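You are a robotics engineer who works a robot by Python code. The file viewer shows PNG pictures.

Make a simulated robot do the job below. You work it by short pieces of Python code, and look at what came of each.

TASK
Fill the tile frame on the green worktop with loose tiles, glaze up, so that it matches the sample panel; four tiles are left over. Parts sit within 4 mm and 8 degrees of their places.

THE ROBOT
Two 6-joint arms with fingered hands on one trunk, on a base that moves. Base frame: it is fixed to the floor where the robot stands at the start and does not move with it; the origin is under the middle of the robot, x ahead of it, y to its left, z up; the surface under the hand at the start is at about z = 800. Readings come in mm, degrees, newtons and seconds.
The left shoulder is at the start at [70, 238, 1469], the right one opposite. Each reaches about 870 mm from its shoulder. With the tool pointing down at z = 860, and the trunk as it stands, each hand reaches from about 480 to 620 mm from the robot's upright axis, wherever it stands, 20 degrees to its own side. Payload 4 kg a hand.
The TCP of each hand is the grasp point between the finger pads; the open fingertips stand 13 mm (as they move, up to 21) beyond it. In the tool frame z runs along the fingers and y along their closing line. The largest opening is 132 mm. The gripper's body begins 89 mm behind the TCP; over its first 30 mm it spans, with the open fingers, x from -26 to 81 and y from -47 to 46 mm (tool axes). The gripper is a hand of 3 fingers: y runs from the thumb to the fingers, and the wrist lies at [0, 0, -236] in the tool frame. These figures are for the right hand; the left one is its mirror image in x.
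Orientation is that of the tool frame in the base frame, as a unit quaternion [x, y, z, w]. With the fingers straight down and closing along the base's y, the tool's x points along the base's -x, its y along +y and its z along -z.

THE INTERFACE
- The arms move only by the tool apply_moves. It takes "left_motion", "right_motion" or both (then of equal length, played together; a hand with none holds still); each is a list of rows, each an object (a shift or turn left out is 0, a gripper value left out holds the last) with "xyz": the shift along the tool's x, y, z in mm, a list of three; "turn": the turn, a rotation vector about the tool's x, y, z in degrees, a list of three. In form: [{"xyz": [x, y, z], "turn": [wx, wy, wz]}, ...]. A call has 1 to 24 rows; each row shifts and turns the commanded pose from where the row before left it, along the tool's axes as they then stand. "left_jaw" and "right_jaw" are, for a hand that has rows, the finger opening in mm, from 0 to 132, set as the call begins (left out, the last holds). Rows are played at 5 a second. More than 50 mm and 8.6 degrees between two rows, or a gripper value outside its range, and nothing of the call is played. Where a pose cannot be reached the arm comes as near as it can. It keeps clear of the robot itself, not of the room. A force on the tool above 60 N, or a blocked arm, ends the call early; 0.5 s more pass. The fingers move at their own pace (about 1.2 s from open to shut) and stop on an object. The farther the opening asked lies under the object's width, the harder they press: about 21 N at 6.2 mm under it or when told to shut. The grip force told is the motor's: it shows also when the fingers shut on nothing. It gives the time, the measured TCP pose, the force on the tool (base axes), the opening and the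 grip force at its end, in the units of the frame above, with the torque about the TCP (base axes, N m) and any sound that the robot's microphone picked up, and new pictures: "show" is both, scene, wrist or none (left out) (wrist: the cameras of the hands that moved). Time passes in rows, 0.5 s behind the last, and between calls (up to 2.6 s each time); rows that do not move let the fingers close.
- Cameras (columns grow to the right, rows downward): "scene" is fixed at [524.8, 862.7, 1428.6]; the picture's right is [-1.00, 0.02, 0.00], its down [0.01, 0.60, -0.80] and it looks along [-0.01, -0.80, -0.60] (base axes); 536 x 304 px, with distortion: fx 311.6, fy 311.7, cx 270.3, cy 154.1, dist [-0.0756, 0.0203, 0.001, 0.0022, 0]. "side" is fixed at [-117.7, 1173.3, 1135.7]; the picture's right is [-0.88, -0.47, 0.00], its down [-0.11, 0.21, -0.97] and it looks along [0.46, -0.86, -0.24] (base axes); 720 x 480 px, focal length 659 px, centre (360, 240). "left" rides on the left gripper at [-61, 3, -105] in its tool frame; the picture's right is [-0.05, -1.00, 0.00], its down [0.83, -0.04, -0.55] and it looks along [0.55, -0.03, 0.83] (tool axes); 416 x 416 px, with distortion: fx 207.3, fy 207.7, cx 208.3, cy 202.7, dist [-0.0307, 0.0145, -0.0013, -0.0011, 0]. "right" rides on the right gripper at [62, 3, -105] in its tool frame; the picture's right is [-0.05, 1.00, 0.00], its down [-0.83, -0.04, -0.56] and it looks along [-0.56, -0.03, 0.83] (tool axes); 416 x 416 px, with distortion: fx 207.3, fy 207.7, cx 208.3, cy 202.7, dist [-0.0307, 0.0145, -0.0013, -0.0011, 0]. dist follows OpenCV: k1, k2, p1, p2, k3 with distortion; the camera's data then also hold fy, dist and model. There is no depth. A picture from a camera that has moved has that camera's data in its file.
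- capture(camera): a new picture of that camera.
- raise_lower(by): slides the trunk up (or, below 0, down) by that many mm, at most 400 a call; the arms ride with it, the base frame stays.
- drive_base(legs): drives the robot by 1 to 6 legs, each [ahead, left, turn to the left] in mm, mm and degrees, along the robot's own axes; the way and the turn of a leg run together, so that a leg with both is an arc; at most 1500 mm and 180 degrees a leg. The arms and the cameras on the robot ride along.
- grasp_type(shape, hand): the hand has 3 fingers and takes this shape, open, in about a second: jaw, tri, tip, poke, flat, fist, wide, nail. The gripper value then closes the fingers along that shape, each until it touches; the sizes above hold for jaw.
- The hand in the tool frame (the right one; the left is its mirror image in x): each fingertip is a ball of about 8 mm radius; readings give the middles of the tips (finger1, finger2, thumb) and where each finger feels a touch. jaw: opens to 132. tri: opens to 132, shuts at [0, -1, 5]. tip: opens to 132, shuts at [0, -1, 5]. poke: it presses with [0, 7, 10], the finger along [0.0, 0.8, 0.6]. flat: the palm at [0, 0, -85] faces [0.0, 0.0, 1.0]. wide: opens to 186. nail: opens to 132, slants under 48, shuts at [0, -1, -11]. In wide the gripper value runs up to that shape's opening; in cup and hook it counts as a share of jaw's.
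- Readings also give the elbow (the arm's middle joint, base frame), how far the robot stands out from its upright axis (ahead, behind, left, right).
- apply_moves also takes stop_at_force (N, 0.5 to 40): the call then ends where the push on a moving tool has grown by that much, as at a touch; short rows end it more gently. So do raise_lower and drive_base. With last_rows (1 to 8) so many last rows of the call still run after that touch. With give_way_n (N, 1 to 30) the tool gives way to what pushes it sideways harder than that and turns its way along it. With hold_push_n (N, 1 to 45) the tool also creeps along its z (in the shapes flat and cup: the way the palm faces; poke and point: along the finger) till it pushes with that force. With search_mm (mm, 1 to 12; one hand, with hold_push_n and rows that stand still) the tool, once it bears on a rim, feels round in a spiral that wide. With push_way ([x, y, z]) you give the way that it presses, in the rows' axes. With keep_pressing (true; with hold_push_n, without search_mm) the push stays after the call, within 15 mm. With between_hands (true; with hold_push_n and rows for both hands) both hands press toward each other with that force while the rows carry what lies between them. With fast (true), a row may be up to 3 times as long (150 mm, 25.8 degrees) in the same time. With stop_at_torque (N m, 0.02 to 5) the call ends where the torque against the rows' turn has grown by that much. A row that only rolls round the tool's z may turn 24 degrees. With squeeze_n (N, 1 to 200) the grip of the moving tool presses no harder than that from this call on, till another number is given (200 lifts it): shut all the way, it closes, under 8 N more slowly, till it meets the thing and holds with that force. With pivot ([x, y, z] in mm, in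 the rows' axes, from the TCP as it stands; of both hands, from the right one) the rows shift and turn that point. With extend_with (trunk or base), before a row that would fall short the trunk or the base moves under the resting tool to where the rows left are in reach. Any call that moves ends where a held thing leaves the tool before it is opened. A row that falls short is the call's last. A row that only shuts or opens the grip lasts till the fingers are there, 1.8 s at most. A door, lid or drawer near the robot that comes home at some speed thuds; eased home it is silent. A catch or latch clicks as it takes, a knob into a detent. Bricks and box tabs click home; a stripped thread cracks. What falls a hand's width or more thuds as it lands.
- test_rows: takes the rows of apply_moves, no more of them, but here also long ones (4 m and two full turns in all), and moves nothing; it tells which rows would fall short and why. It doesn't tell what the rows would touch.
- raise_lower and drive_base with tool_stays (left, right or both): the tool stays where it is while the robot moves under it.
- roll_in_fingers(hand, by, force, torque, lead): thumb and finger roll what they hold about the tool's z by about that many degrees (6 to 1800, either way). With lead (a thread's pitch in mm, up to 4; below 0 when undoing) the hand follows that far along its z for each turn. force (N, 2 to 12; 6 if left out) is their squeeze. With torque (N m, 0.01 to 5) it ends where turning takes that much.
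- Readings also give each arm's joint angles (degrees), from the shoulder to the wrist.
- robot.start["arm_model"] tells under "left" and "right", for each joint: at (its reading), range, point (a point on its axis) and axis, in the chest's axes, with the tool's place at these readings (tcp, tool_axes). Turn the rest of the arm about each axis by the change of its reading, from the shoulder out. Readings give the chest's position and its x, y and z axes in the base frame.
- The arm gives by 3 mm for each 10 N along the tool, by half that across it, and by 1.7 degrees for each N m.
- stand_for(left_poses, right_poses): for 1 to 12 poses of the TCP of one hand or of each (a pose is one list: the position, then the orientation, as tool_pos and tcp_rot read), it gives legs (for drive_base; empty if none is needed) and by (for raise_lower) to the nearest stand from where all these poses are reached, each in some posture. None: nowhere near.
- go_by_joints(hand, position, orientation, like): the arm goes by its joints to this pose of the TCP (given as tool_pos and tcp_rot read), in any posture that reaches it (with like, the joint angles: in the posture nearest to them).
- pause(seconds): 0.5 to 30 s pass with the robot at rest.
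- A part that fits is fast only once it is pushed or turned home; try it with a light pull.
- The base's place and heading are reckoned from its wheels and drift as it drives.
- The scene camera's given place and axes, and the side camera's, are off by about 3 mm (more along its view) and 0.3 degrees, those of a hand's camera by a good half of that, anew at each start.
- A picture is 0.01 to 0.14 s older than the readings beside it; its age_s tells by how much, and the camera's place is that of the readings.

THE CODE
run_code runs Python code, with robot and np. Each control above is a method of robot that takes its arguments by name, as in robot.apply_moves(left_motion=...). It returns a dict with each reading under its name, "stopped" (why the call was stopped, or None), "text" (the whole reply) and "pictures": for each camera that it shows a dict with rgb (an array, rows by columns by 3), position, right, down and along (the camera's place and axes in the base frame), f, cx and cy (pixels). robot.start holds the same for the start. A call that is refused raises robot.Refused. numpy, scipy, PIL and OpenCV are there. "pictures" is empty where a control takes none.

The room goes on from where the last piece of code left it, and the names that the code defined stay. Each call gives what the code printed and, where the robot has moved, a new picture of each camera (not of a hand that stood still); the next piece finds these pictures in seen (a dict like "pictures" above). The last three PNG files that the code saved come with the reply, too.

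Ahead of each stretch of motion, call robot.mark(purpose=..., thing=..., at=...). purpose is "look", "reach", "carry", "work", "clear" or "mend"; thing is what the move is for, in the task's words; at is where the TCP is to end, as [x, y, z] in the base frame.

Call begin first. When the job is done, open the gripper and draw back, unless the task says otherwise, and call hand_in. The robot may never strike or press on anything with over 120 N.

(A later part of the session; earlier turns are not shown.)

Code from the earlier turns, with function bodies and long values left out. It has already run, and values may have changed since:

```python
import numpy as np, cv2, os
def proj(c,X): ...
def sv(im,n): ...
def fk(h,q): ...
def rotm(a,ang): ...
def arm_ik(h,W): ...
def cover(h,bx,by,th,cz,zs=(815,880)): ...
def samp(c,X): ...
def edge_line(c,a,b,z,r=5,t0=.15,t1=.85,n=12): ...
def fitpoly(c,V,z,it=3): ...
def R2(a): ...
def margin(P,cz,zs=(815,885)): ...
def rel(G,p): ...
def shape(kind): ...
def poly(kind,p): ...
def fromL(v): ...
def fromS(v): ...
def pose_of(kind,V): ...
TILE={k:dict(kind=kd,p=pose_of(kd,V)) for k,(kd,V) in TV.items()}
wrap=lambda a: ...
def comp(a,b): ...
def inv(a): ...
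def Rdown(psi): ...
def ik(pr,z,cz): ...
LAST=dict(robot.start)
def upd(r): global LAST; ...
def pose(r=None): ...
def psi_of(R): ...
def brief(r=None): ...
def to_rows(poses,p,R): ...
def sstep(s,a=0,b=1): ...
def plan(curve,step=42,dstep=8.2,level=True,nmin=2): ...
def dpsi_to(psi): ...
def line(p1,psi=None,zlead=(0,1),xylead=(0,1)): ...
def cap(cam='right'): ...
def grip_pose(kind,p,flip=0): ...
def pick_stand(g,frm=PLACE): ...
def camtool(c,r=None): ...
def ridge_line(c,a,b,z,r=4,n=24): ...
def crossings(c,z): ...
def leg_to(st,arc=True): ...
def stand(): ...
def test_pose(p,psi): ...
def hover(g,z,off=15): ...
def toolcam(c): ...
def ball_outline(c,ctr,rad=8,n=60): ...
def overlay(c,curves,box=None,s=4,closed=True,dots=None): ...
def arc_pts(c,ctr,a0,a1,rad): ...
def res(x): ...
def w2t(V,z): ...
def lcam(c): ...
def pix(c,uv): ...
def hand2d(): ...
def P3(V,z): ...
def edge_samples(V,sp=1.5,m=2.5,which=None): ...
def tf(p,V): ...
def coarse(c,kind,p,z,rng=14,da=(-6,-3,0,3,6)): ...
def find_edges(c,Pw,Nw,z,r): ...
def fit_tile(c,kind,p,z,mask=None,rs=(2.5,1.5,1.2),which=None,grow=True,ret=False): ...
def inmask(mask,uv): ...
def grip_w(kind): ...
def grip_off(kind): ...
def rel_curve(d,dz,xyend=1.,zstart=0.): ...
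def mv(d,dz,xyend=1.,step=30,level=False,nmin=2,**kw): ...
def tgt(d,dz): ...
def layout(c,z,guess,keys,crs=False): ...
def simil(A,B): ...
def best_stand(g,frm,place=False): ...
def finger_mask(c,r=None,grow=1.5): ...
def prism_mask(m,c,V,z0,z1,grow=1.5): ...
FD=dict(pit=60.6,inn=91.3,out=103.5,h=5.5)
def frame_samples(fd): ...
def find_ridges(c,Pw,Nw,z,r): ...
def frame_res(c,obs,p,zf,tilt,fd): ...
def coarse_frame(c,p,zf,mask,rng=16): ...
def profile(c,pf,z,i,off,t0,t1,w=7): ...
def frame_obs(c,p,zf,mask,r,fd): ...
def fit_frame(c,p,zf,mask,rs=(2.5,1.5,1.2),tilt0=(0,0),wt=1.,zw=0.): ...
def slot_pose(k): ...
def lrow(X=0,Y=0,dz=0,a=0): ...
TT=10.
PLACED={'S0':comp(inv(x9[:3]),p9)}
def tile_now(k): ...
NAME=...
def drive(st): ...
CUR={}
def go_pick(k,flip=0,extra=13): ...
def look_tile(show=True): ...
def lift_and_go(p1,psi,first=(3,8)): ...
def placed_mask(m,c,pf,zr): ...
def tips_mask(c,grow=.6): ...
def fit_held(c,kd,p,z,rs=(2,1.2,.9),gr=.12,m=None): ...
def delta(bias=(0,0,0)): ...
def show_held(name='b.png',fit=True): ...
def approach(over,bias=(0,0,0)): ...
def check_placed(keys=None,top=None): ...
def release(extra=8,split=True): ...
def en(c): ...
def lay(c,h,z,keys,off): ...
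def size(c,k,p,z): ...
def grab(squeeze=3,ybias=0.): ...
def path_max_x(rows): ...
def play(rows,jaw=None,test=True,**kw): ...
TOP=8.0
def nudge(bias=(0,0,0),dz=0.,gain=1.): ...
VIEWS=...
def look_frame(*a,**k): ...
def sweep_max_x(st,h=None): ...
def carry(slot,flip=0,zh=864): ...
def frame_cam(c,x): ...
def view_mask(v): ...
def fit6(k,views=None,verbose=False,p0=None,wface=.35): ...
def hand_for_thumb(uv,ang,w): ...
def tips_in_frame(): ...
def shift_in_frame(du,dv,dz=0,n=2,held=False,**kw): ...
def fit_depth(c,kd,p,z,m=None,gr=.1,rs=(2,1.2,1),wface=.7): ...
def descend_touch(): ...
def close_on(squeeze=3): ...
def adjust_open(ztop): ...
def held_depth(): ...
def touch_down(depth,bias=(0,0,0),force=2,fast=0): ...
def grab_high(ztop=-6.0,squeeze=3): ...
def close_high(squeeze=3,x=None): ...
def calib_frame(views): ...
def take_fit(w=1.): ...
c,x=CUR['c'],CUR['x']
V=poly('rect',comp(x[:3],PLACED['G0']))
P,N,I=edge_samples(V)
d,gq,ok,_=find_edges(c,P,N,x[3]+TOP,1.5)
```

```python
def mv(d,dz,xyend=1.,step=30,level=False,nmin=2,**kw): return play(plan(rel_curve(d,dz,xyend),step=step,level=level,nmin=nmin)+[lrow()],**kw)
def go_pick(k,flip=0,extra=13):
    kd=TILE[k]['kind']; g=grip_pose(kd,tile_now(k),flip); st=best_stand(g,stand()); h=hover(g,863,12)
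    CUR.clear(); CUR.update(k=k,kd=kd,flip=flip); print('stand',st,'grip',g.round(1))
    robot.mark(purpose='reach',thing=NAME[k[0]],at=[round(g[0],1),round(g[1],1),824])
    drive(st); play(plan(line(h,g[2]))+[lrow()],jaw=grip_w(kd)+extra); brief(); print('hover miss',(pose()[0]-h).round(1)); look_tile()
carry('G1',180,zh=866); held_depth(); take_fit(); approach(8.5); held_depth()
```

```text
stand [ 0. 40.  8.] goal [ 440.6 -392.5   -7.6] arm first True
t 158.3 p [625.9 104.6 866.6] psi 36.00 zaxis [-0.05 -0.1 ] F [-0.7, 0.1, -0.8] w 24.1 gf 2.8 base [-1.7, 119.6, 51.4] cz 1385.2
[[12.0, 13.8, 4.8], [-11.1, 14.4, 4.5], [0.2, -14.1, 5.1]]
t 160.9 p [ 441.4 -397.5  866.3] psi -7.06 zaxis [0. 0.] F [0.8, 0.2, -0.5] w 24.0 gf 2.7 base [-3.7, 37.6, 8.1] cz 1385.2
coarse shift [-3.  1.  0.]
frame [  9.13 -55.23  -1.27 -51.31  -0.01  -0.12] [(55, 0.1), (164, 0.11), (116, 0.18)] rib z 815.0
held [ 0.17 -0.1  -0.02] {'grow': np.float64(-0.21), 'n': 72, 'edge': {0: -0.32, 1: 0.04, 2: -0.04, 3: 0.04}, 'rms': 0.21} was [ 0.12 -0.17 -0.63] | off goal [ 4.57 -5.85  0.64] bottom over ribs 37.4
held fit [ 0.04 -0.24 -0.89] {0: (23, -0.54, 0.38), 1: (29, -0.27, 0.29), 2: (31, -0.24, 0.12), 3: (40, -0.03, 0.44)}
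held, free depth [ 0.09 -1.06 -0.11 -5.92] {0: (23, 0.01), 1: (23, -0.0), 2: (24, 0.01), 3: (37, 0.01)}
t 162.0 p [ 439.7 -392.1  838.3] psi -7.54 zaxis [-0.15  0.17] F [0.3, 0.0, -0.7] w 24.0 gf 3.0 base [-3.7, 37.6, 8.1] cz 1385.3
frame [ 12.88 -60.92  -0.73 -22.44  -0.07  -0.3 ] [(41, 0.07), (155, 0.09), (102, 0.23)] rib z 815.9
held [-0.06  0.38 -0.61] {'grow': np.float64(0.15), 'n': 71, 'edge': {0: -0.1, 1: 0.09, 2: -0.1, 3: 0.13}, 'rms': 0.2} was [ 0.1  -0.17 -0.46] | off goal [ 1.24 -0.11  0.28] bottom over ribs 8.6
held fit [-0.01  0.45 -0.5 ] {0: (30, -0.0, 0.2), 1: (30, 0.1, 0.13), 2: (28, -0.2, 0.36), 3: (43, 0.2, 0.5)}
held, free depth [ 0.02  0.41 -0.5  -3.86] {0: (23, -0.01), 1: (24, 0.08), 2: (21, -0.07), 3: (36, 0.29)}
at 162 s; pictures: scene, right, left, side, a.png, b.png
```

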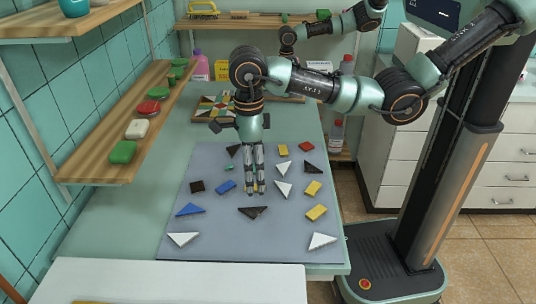

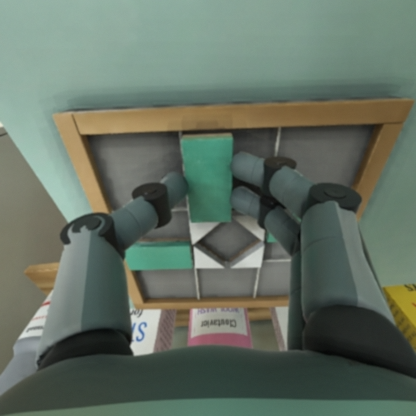

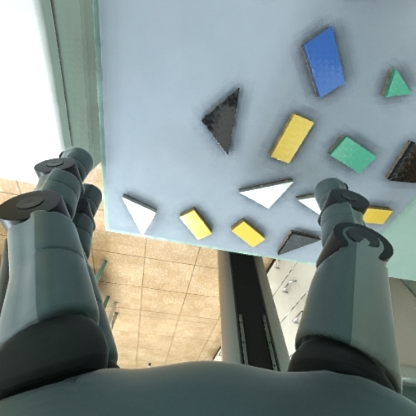

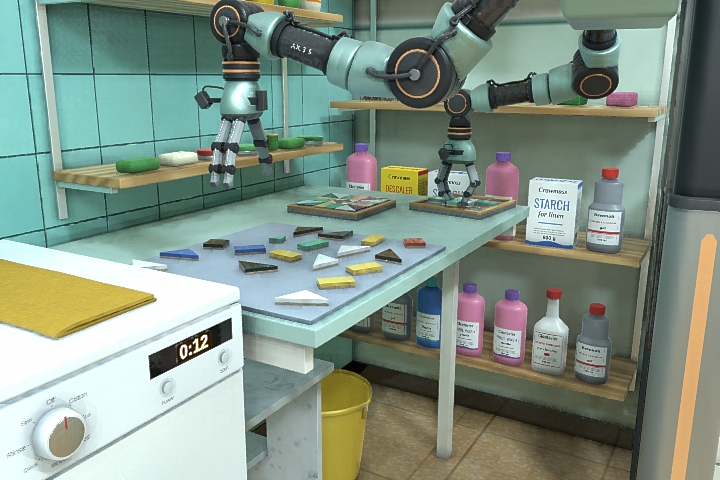

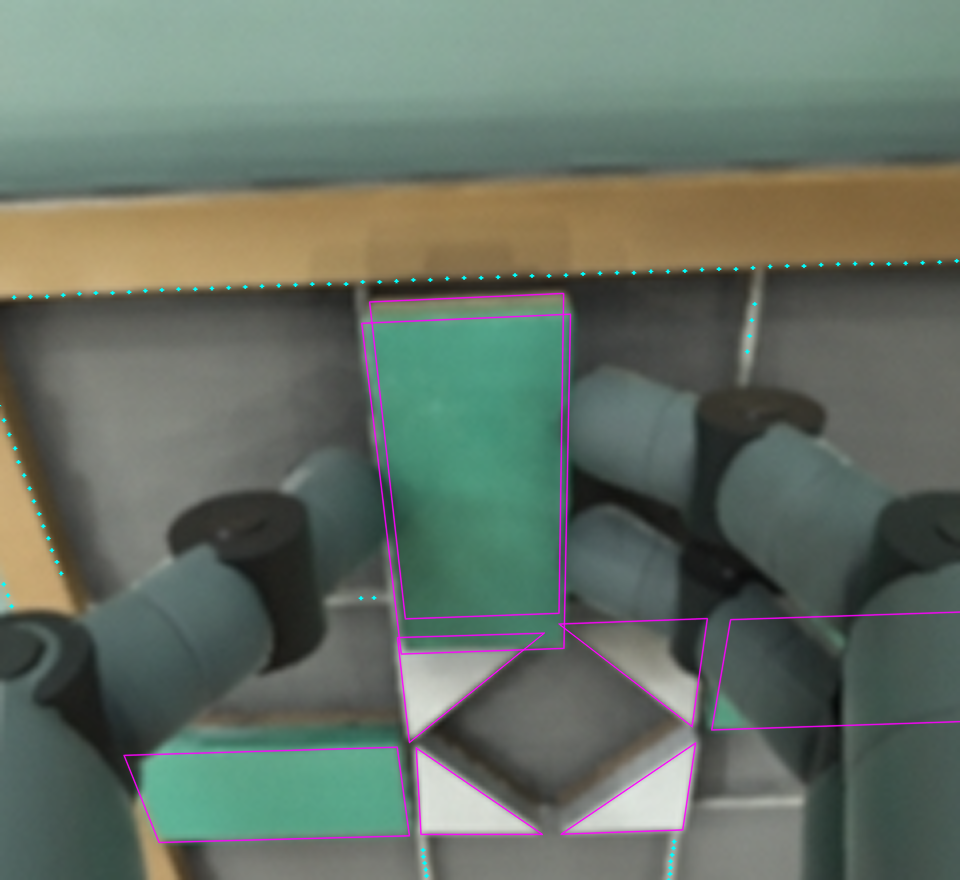

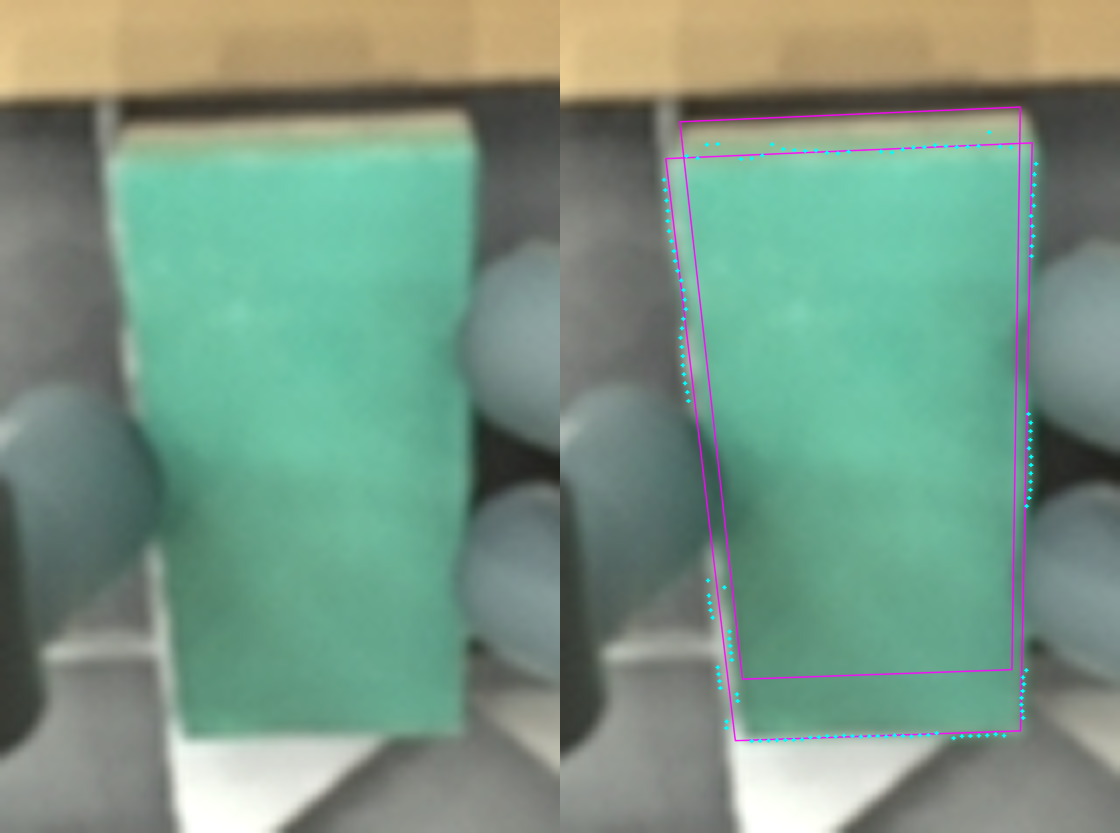

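```python
CUR['inh']=np.array([.05,.1,-.5]); CUR['zin']=-4.0; touch_down(10.3,fast=3); held_depth()
```

```text
corr [-1.19 -0.14 -0.23]
STOPPED: stopped in row 7 (right hand): the force on the tool changed by as much as was asked; the commanded pose now lies on the row's line, as far along as the tool got
t 163.9 p [ 438.1 -391.7  830.8] psi -8.03 zaxis [-0.15  0.17] F [0.2, 1.1, -0.5] w 24.6 gf 3.2 base [-3.7, 37.6, 8.1] cz 1385.2
frame [ 15.   -60.05  -0.42 -12.9   -0.04   0.58] [(21, 0.15), (58, 0.08), (27, 0.32)] rib z 817.9
held [ 0.33  0.14 -0.19] {'grow': np.float64(0.08), 'n': 56, 'edge': {1: -0.02, 2: -0.01, 3: 0.01}, 'rms': 0.08} was [ 0.05  0.1  -0.5 ] | off goal [-0.59 -0.66 -0.08] bottom over ribs -1.1
held fit [ 0.28 -1.34 -0.33] {0: (31, 0.0, 0.09), 1: (32, -0.01, 0.12), 3: (48, -0.05, 0.22)}
held, free depth [ 0.27 -1.43 -0.33 -4.09] {0: (24, 0.01), 1: (26, 0.01), 2: (1, 0.18), 3: (38, -0.01)}
at 164 s; pictures: scene, right, side, a.png, b.png
```

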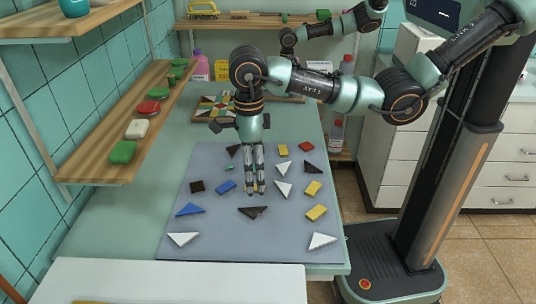

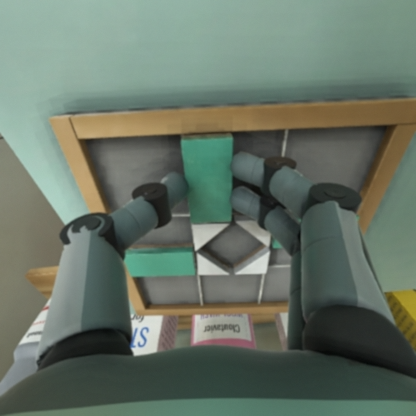

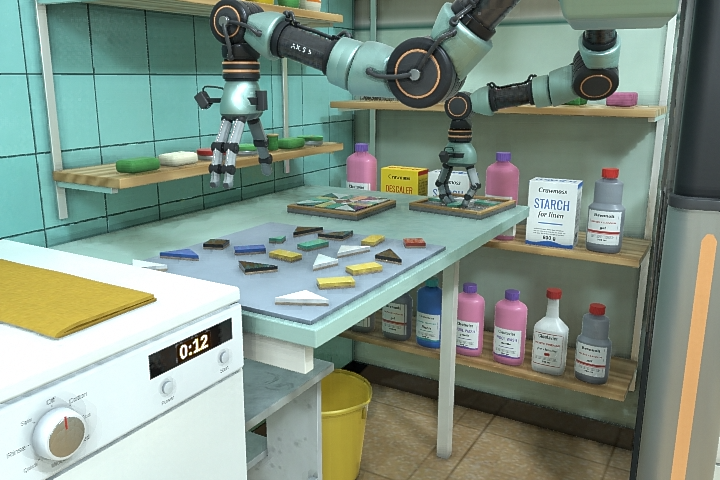

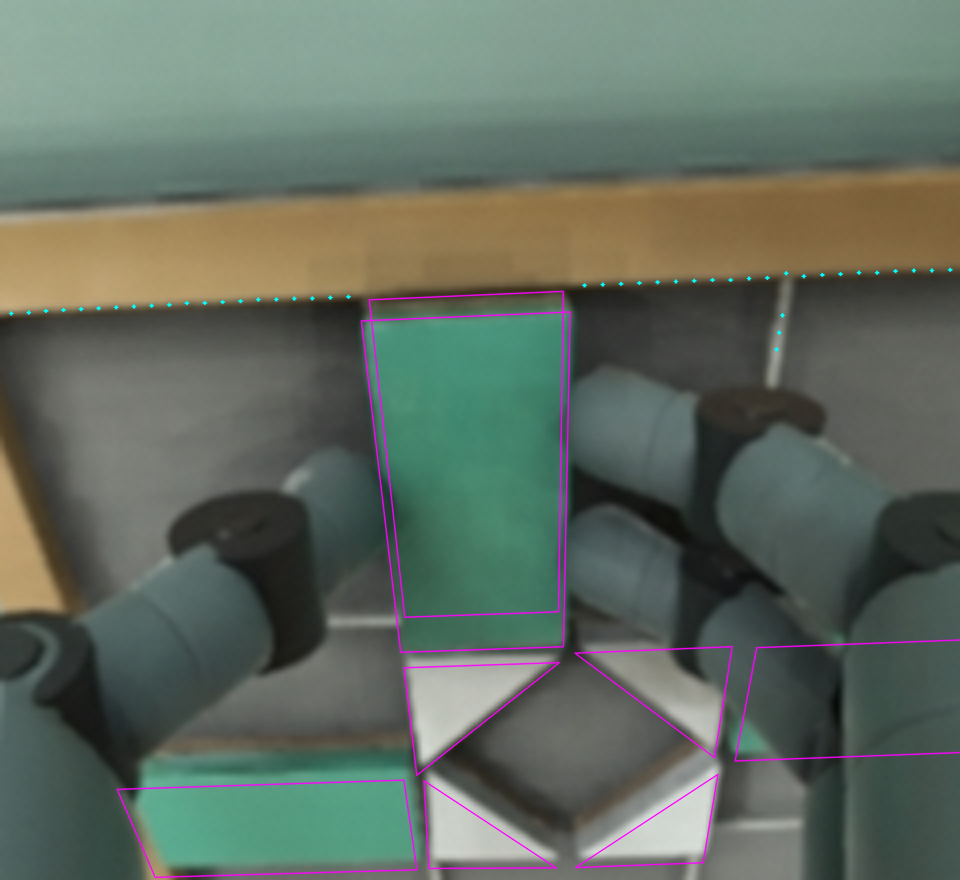

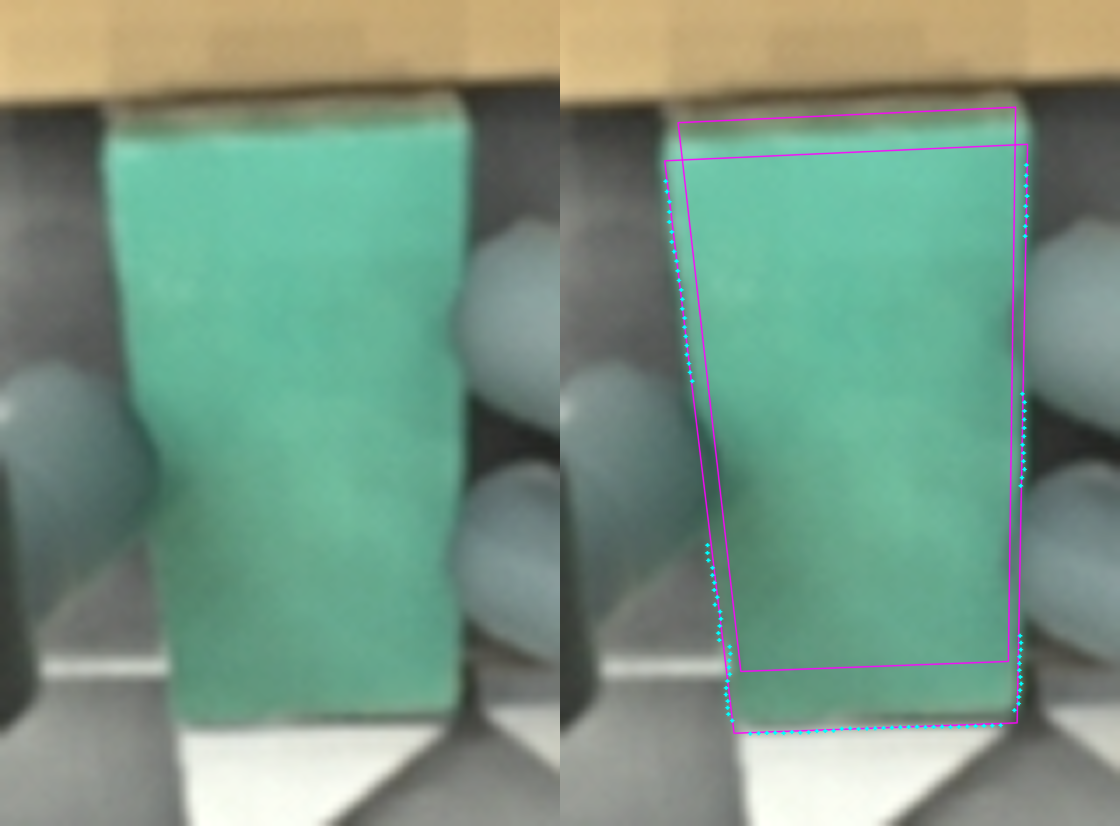

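```python
VIEWS.pop()
def refit(pf,zs,held=True):
    c=CUR['c']; m=finger_mask(c); best=None
    if held: m=prism_mask(m,c,poly(CUR['kd'],CUR['inh']),CUR['zin'],CUR['zin']-TT,2)
    for z in zs:
        try: x,obs,inf=fit_frame(c,pf,z,placed_mask(m,c,pf,z))
        except Exception: continue
        e=frame_res(c,obs,x[:3],x[3],x[4:],FD); sc=(abs(e)<.4).sum()
        if best is None or sc>best[0]: best=(sc,x)
    return best[1]
x=refit(np.array([14.5,-60.8,-.5]),(-13,-15,-17,-19)); look_frame(pf=x[:3],zf=x[3])
```

```text
frame [ 15.74 -60.79  -0.26 -15.53  -0.15  -0.31] [(35, 0.11), (143, 0.1), (91, 0.22)] rib z 815.3
held [ 0.29  0.12 -0.24] {'grow': np.float64(0.08), 'n': 56, 'edge': {1: 0.0, 2: -0.01, 3: 0.01}, 'rms': 0.09} was [ 0.05  0.1  -0.5 ] | off goal [-1.16  0.12 -0.24] bottom over ribs 1.5
at 164 s; pictures: a.png
```

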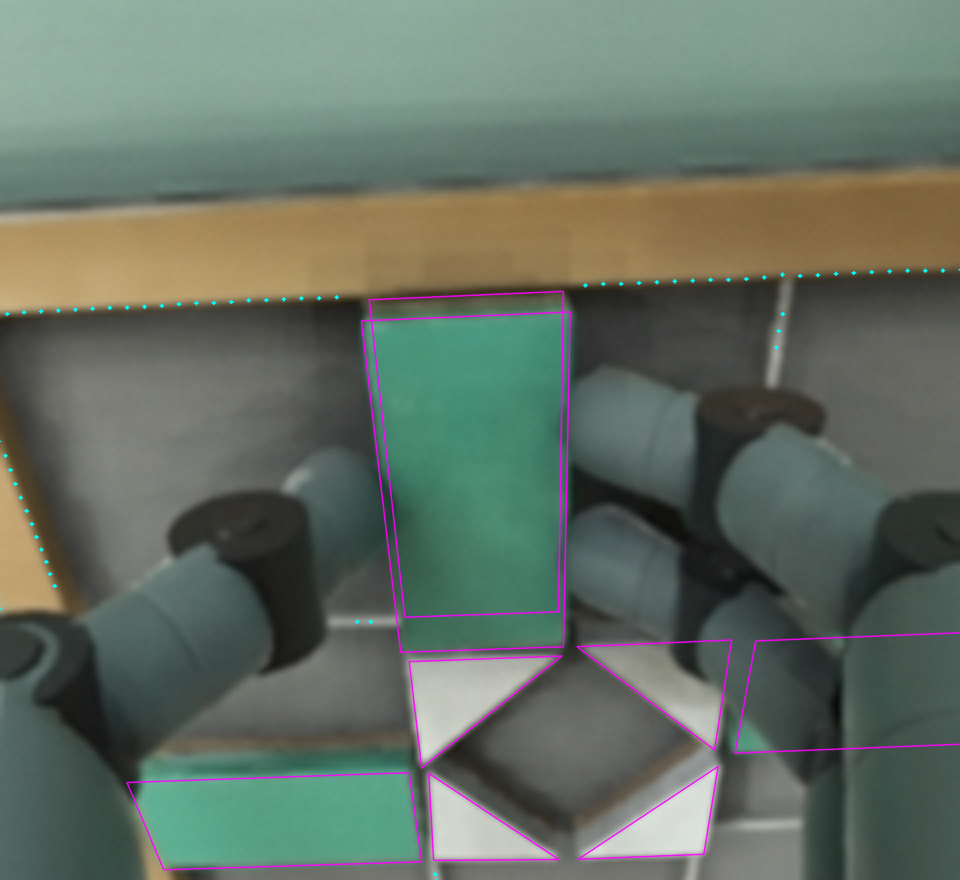

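View /tmp

```text
4.0K	/tmp
```

```python
import inspect
import os; print(os.getcwd())
x=CUR['x']; look_frame(pf=x[:3],zf=x[3]); show_held(); print(delta(), CUR['inh'], CUR['x'])
```

```text
/workdir/runs/start0
frame [ 15.74 -60.8   -0.26 -15.53  -0.15  -0.32] [(35, 0.1), (142, 0.09), (89, 0.17)] rib z 815.3
held [ 0.3   0.14 -0.17] {'grow': np.float64(0.07), 'n': 56, 'edge': {1: 0.01, 2: 0.01, 3: -0.02}, 'rms': 0.09} was [ 0.05  0.1  -0.5 ] | off goal [-1.17  0.13 -0.24] bottom over ribs 1.5
held fit [ 0.29 -1.33 -0.28] {0: (31, -0.01, 0.1), 1: (32, 0.0, 0.12), 3: (48, -0.05, 0.24)}
[ 1.16530672 -0.13547047  0.23682307] [ 0.05  0.1  -0.5 ] [ 15.73592426 -60.80260498  -0.26317693 -15.52580835  -0.14855522
  -0.31552277]
at 164 s; pictures: a.png, b.png
```

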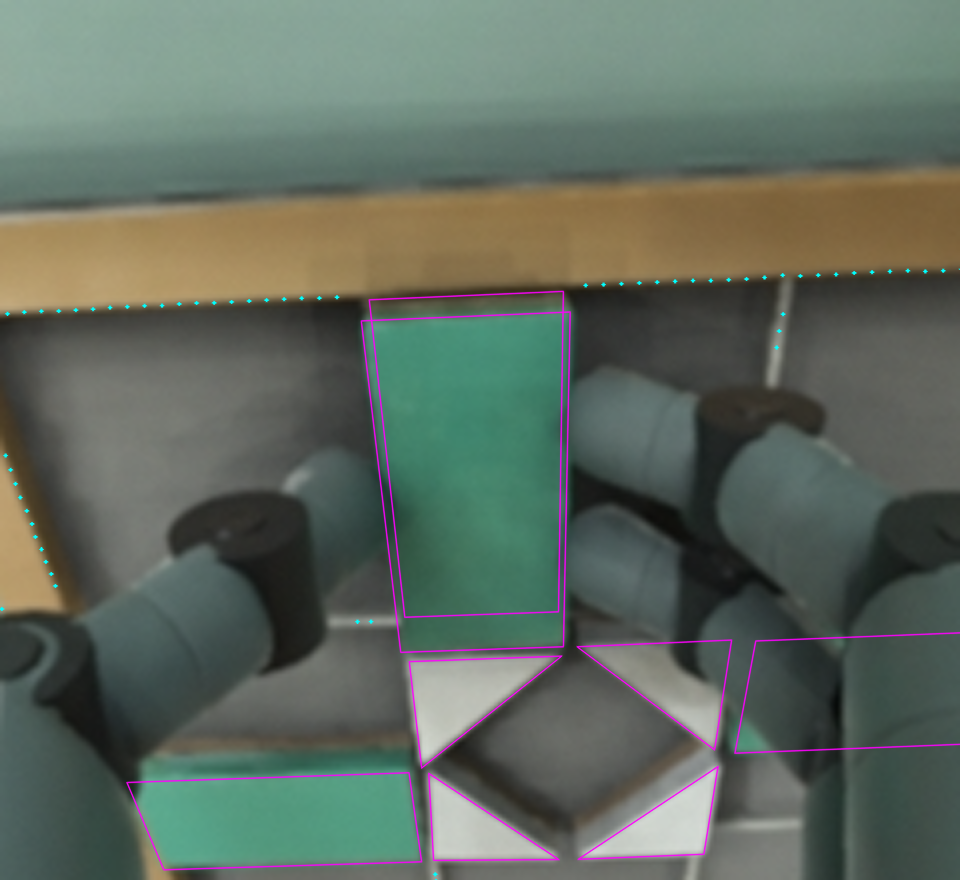

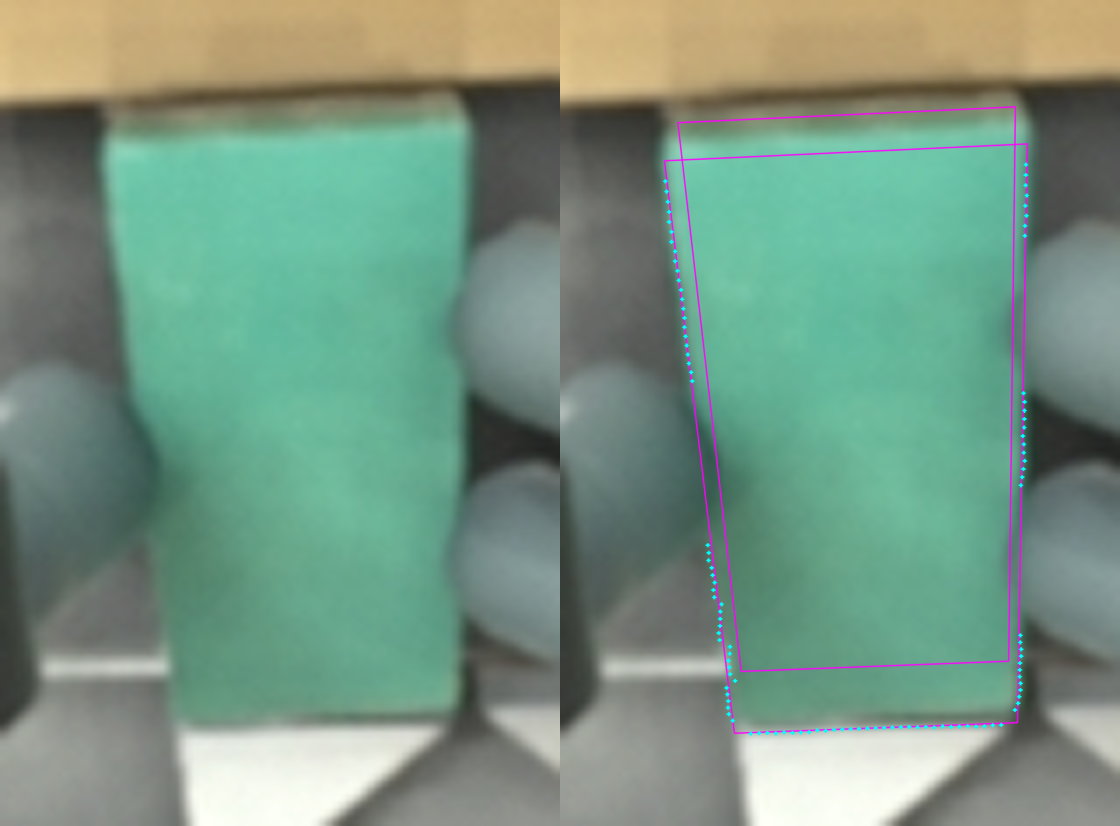

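```python
CUR['inh']=np.array([0.25,0.1,-0.3])
robot.mark(purpose='carry',thing=NAME['g'],at=tgt((1,0),-3.5))
touch_down(3.5,bias=(0,0,0))
```

```text
corr [ 0.96 -0.14  0.04]
STOPPED: stopped in row 3 (right hand): the force on the tool changed by as much as was asked; the commanded pose now lies on the row's line, as far along as the tool got
t 164.9 p [ 438.3 -391.9  830. ] psi -8.03 zaxis [-0.15  0.17] F [0.5, 1.5, 1.2] w 24.6 gf 3.0 base [-3.7, 37.6, 8.1] cz 1385.3
frame [ 15.65 -60.72  -0.28 -14.92  -0.12  -0.26] [(34, 0.06), (141, 0.07), (85, 0.17)] rib z 815.1
held [ 0.25  0.12 -0.11] {'grow': np.float64(0.1), 'n': 58, 'edge': {0: 0.04, 1: -0.0, 2: 0.01, 3: -0.0}, 'rms': 0.1} was [ 0.25  0.1  -0.3 ] | off goal [-0.9   0.05 -0.02] bottom over ribs 0.9
held fit [ 0.25  0.12 -0.12] {0: (7, -0.01, 0.12), 1: (32, -0.01, 0.09), 2: (31, 0.01, 0.12), 3: (49, 0.0, 0.26)}
at 165 s; pictures: scene, side, a.png, b.png
```

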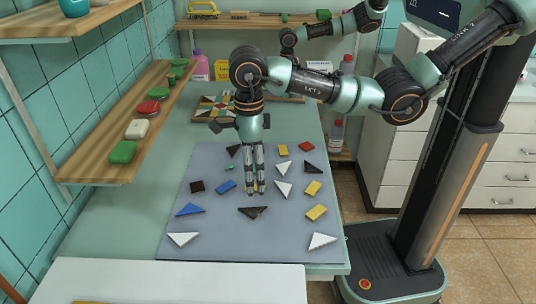

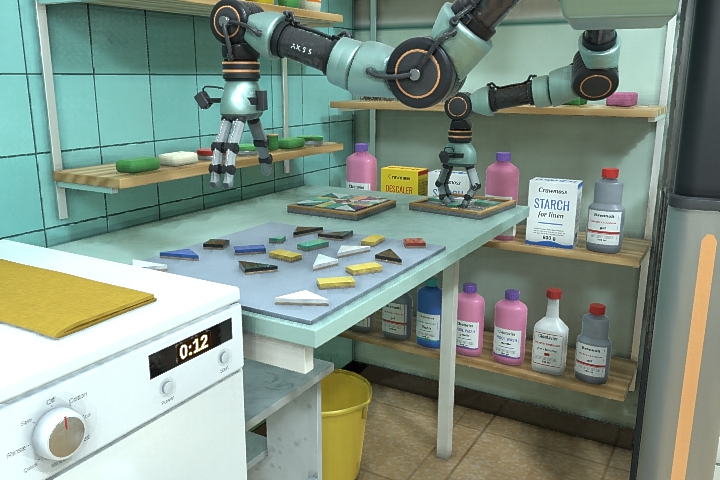

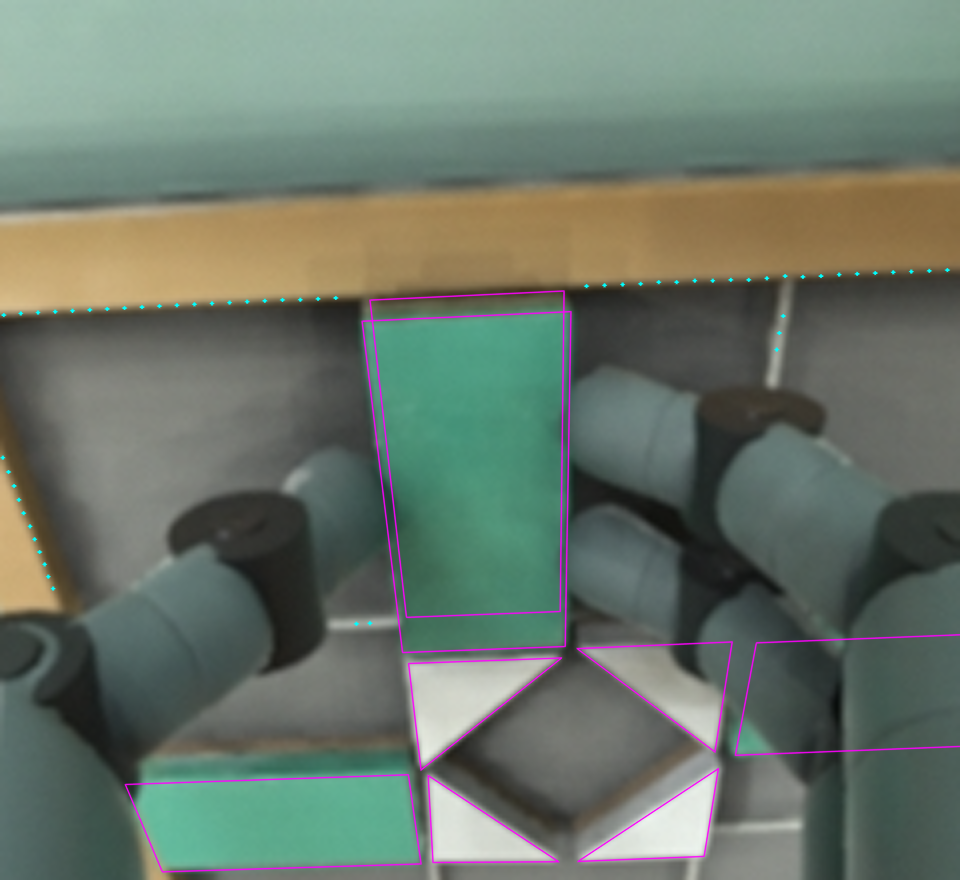

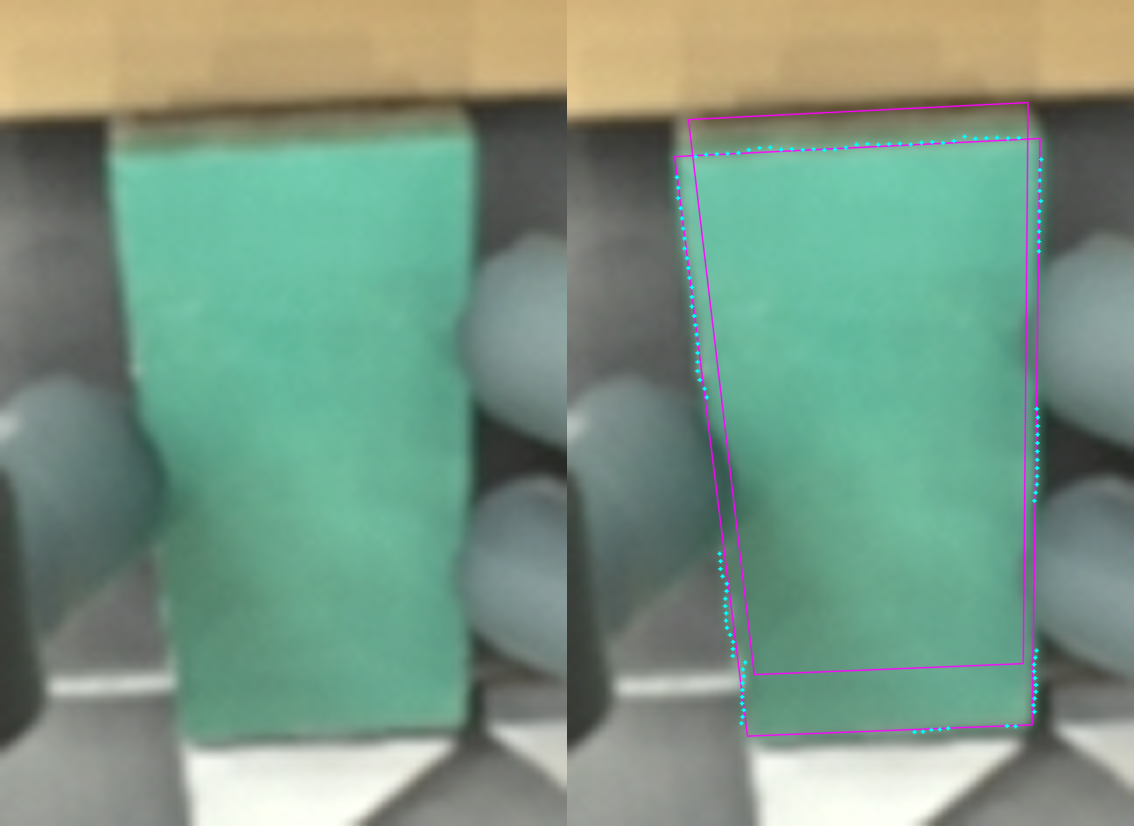

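```python
print(LAST['text'][:1500]); print(tips_in_frame()); held_depth()
```

```text
clock: 164.9
left_tool_pos: [553.4, 311.2, 980.2]
left_tcp_rot: [-0.073, 0.997, 0.001, -0.001]
left_contact_force: [0.2, -1.0, -0.6]
left_moment: [-0.02, -0.01, -0.01]
left_gripper_width: 132.1
left_gripper_force: 0.0
left_shape: jaw
left_fingertips: [[-12.5, 73.6, 5.4], [11.7, 74.0, 4.7], [0.0, -74.8, 3.6]]
left_joint angles: [36.0, -6.6, 0.0, 72.5, -5.7, -108.7, 92.1]
left_elbow: [245.1, 279.7, 1145.4]
right_tool_pos: [438.3, -391.9, 830.0]
right_tcp_rot: [0.755, 0.656, 0.0, -0.002]
right_contact_force: [0.5, 1.5, 1.2]
right_moment: [0.01, -0.01, 0.0]
right_gripper_width: 24.6
right_gripper_force: 3.0
right_shape: jaw
right_fingertips: [[12.3, 21.2, 5.0], [-12.0, 20.6, 5.1], [0.3, -21.1, 3.7]]
right_touch: [[11.6, 13.9, 4.5], [-11.0, 13.8, 5.0], [0.0, -13.4, 4.9]]
right_joint angles: [-7.4, 42.8, 0.0, 85.6, 43.4, -79.4, 13.3]
right_elbow: [127.3, -400.0, 1147.9]
right joints allow a turn about the tool's z of: [150.0, -180.0]
trunk travel left (down, up): [-831.0, 109.0]
robot x, y, heading: [-3.7, 37.6, 8.1]
stands out: [679.0, 258.0, 298.0, 546.0]
chest position: [-1.7, 40.5, 1385.3]
chest axes: [[0.9893, 0.1457, -0.0023], [-0.1457, 0.9893, 0.0007], [0.0024, -0.0003, 1.0]]
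stopped in row 3 (right hand): the force on the tool changed by as much as was asked; the commanded pose now lies on the row's line, as far along as the tool got
[array([ 5.2, 73. ,  9.9]), array([ 4.7, 48.7,  9.8]), array([-37.1,  60.8,  11.2])]
held, free depth [ 0.25  0.21 -0.14 -3.82] {0: (3, -0.01), 1: (24, 0.0), 2: (24, -0.03), 3: (38, -0.02)}
at 165 s; pictures: none, as the robot has not moved
```

```python
nudge(bias=(0.5,0,0),dz=0.8)
```

```text
corr [ 1.4  -0.05  0.02]
t 165.4 p [ 438.7 -392.7  829.9] psi -8.03 zaxis [-0.15  0.17] F [-0.3, 1.2, -0.2] w 24.6 gf 3.0 base [-3.7, 37.6, 8.1] cz 1385.2
frame [ 13.81 -60.52  -0.23 -15.62  -0.11  -0.34] [(38, 0.11), (141, 0.07), (93, 0.18)] rib z 814.3
held [-0.48 -0.39 -0.46] {'grow': np.float64(0.64), 'n': 69, 'edge': {0: 0.01, 1: 0.01, 2: 0.02, 3: 0.01}, 'rms': 0.08} was [ 0.25  0.1  -0.3 ] | off goal [ 0.99 -0.13 -0.07] bottom over ribs 1.6
held fit [ 0.1  -0.86 -0.41] {0: (30, 0.05, 0.16), 1: (30, -0.05, 0.1), 2: (15, 0.84, 0.04), 3: (22, -0.58, 0.29)}
at 165 s; pictures: scene, side, a.png, b.png
```

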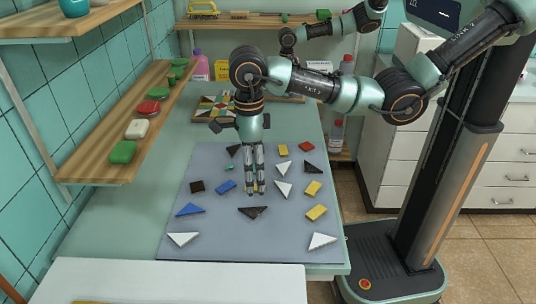

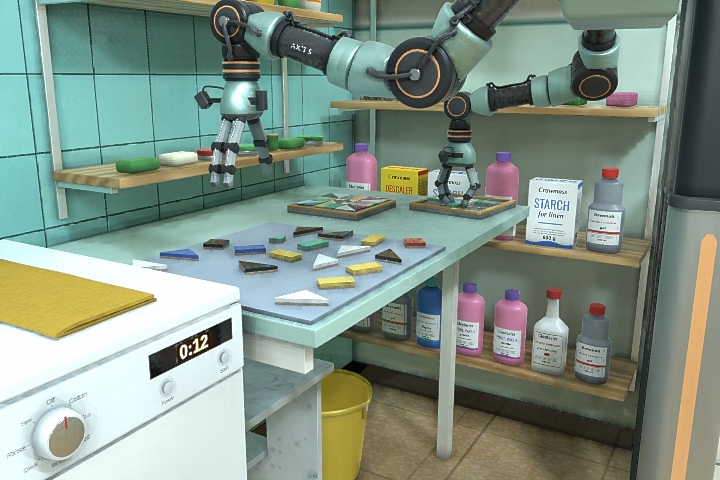

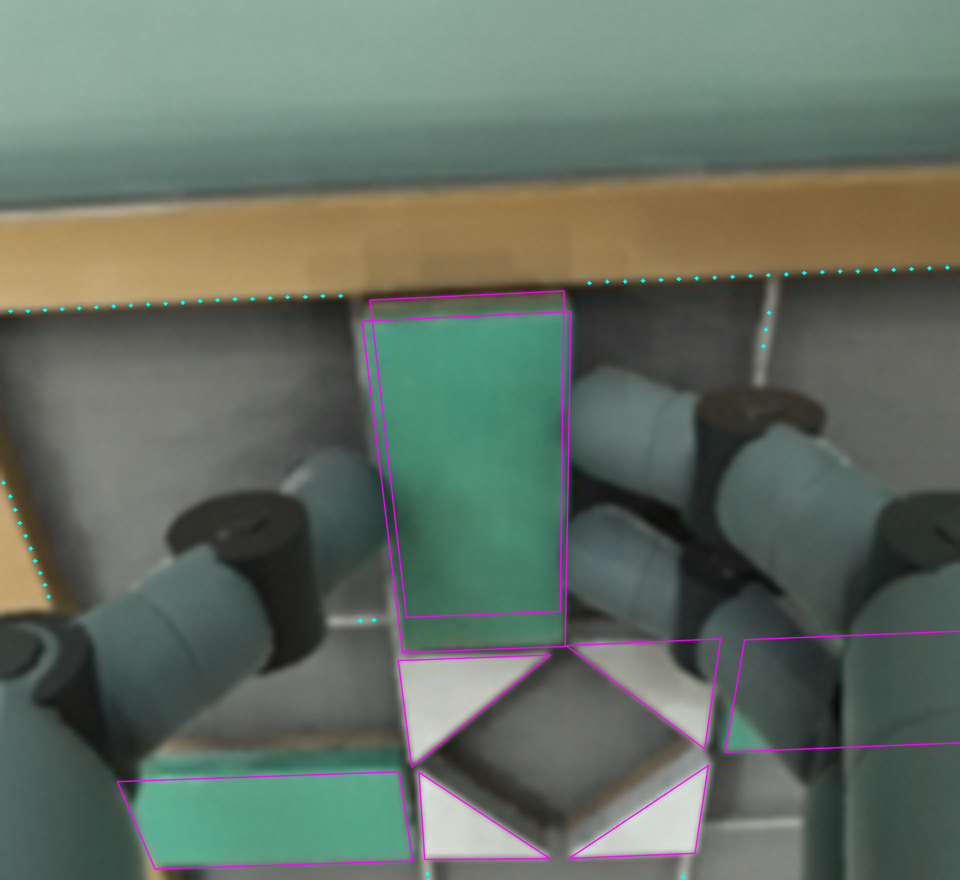

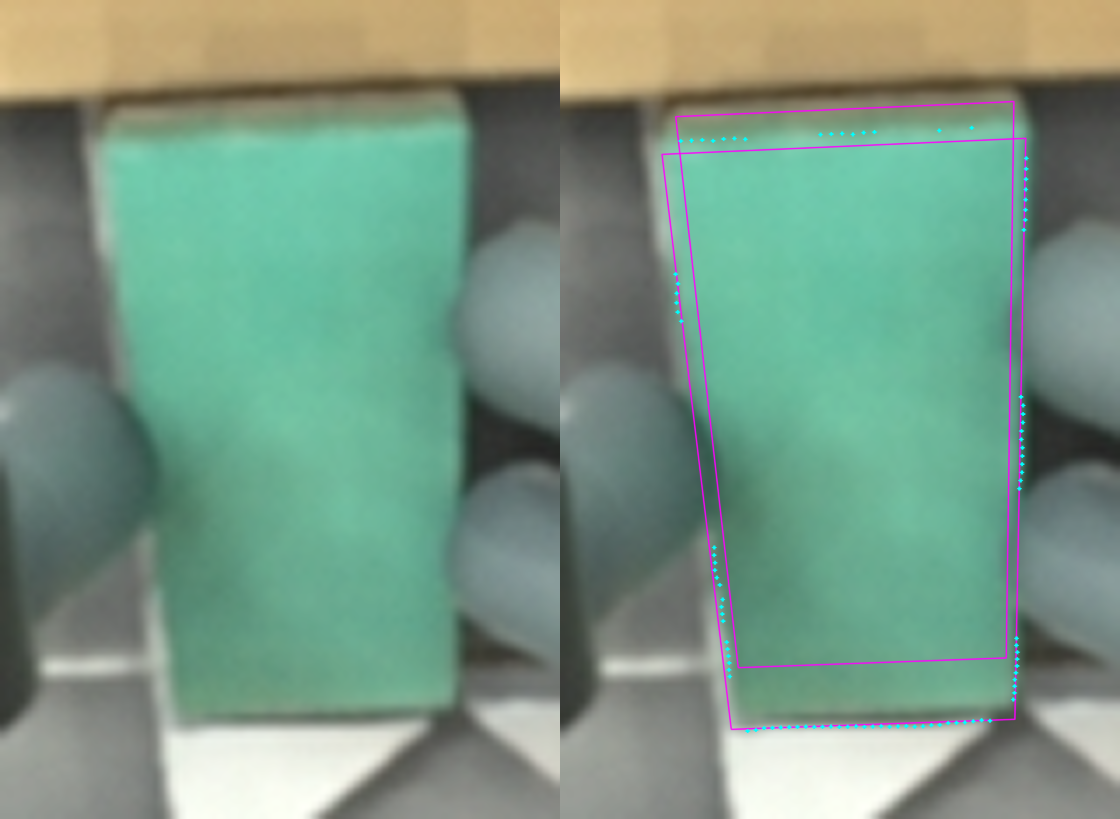

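```python
touch_down(3.6,bias=(0.6,-0.1,0))
```

```text
corr [-0.39  0.03  0.07]
STOPPED: stopped in row 5 (right hand): the force on the tool changed by as much as was asked; the commanded pose now lies on the row's line, as far along as the tool got
t 166.8 p [ 439.3 -391.4  827.8] psi -8.03 zaxis [-0.15  0.17] F [-0.9, 1.0, 0.8] w 24.6 gf 3.1 base [-3.7, 37.6, 8.1] cz 1386.0
frame [ 13.86 -60.75  -0.21 -12.65  -0.11  -0.38] [(38, 0.11), (142, 0.08), (86, 0.24)] rib z 815.2
held [ 0.01 -0.08  0.05] {'grow': np.float64(0.14), 'n': 62, 'edge': {0: 0.15, 1: -0.17, 2: 0.11, 3: -0.16}, 'rms': 0.16} was [ 0.25  0.1  -0.3 ] | off goal [ 0.97  0.1  -0.09] bottom over ribs -1.4
held fit [-0.01 -0.17 -0.03] {0: (31, 0.08, 0.17), 1: (29, -0.11, 0.23), 2: (31, 0.2, 0.15), 3: (31, -0.12, 0.35)}
at 167 s; pictures: scene, side, a.png, b.png
```

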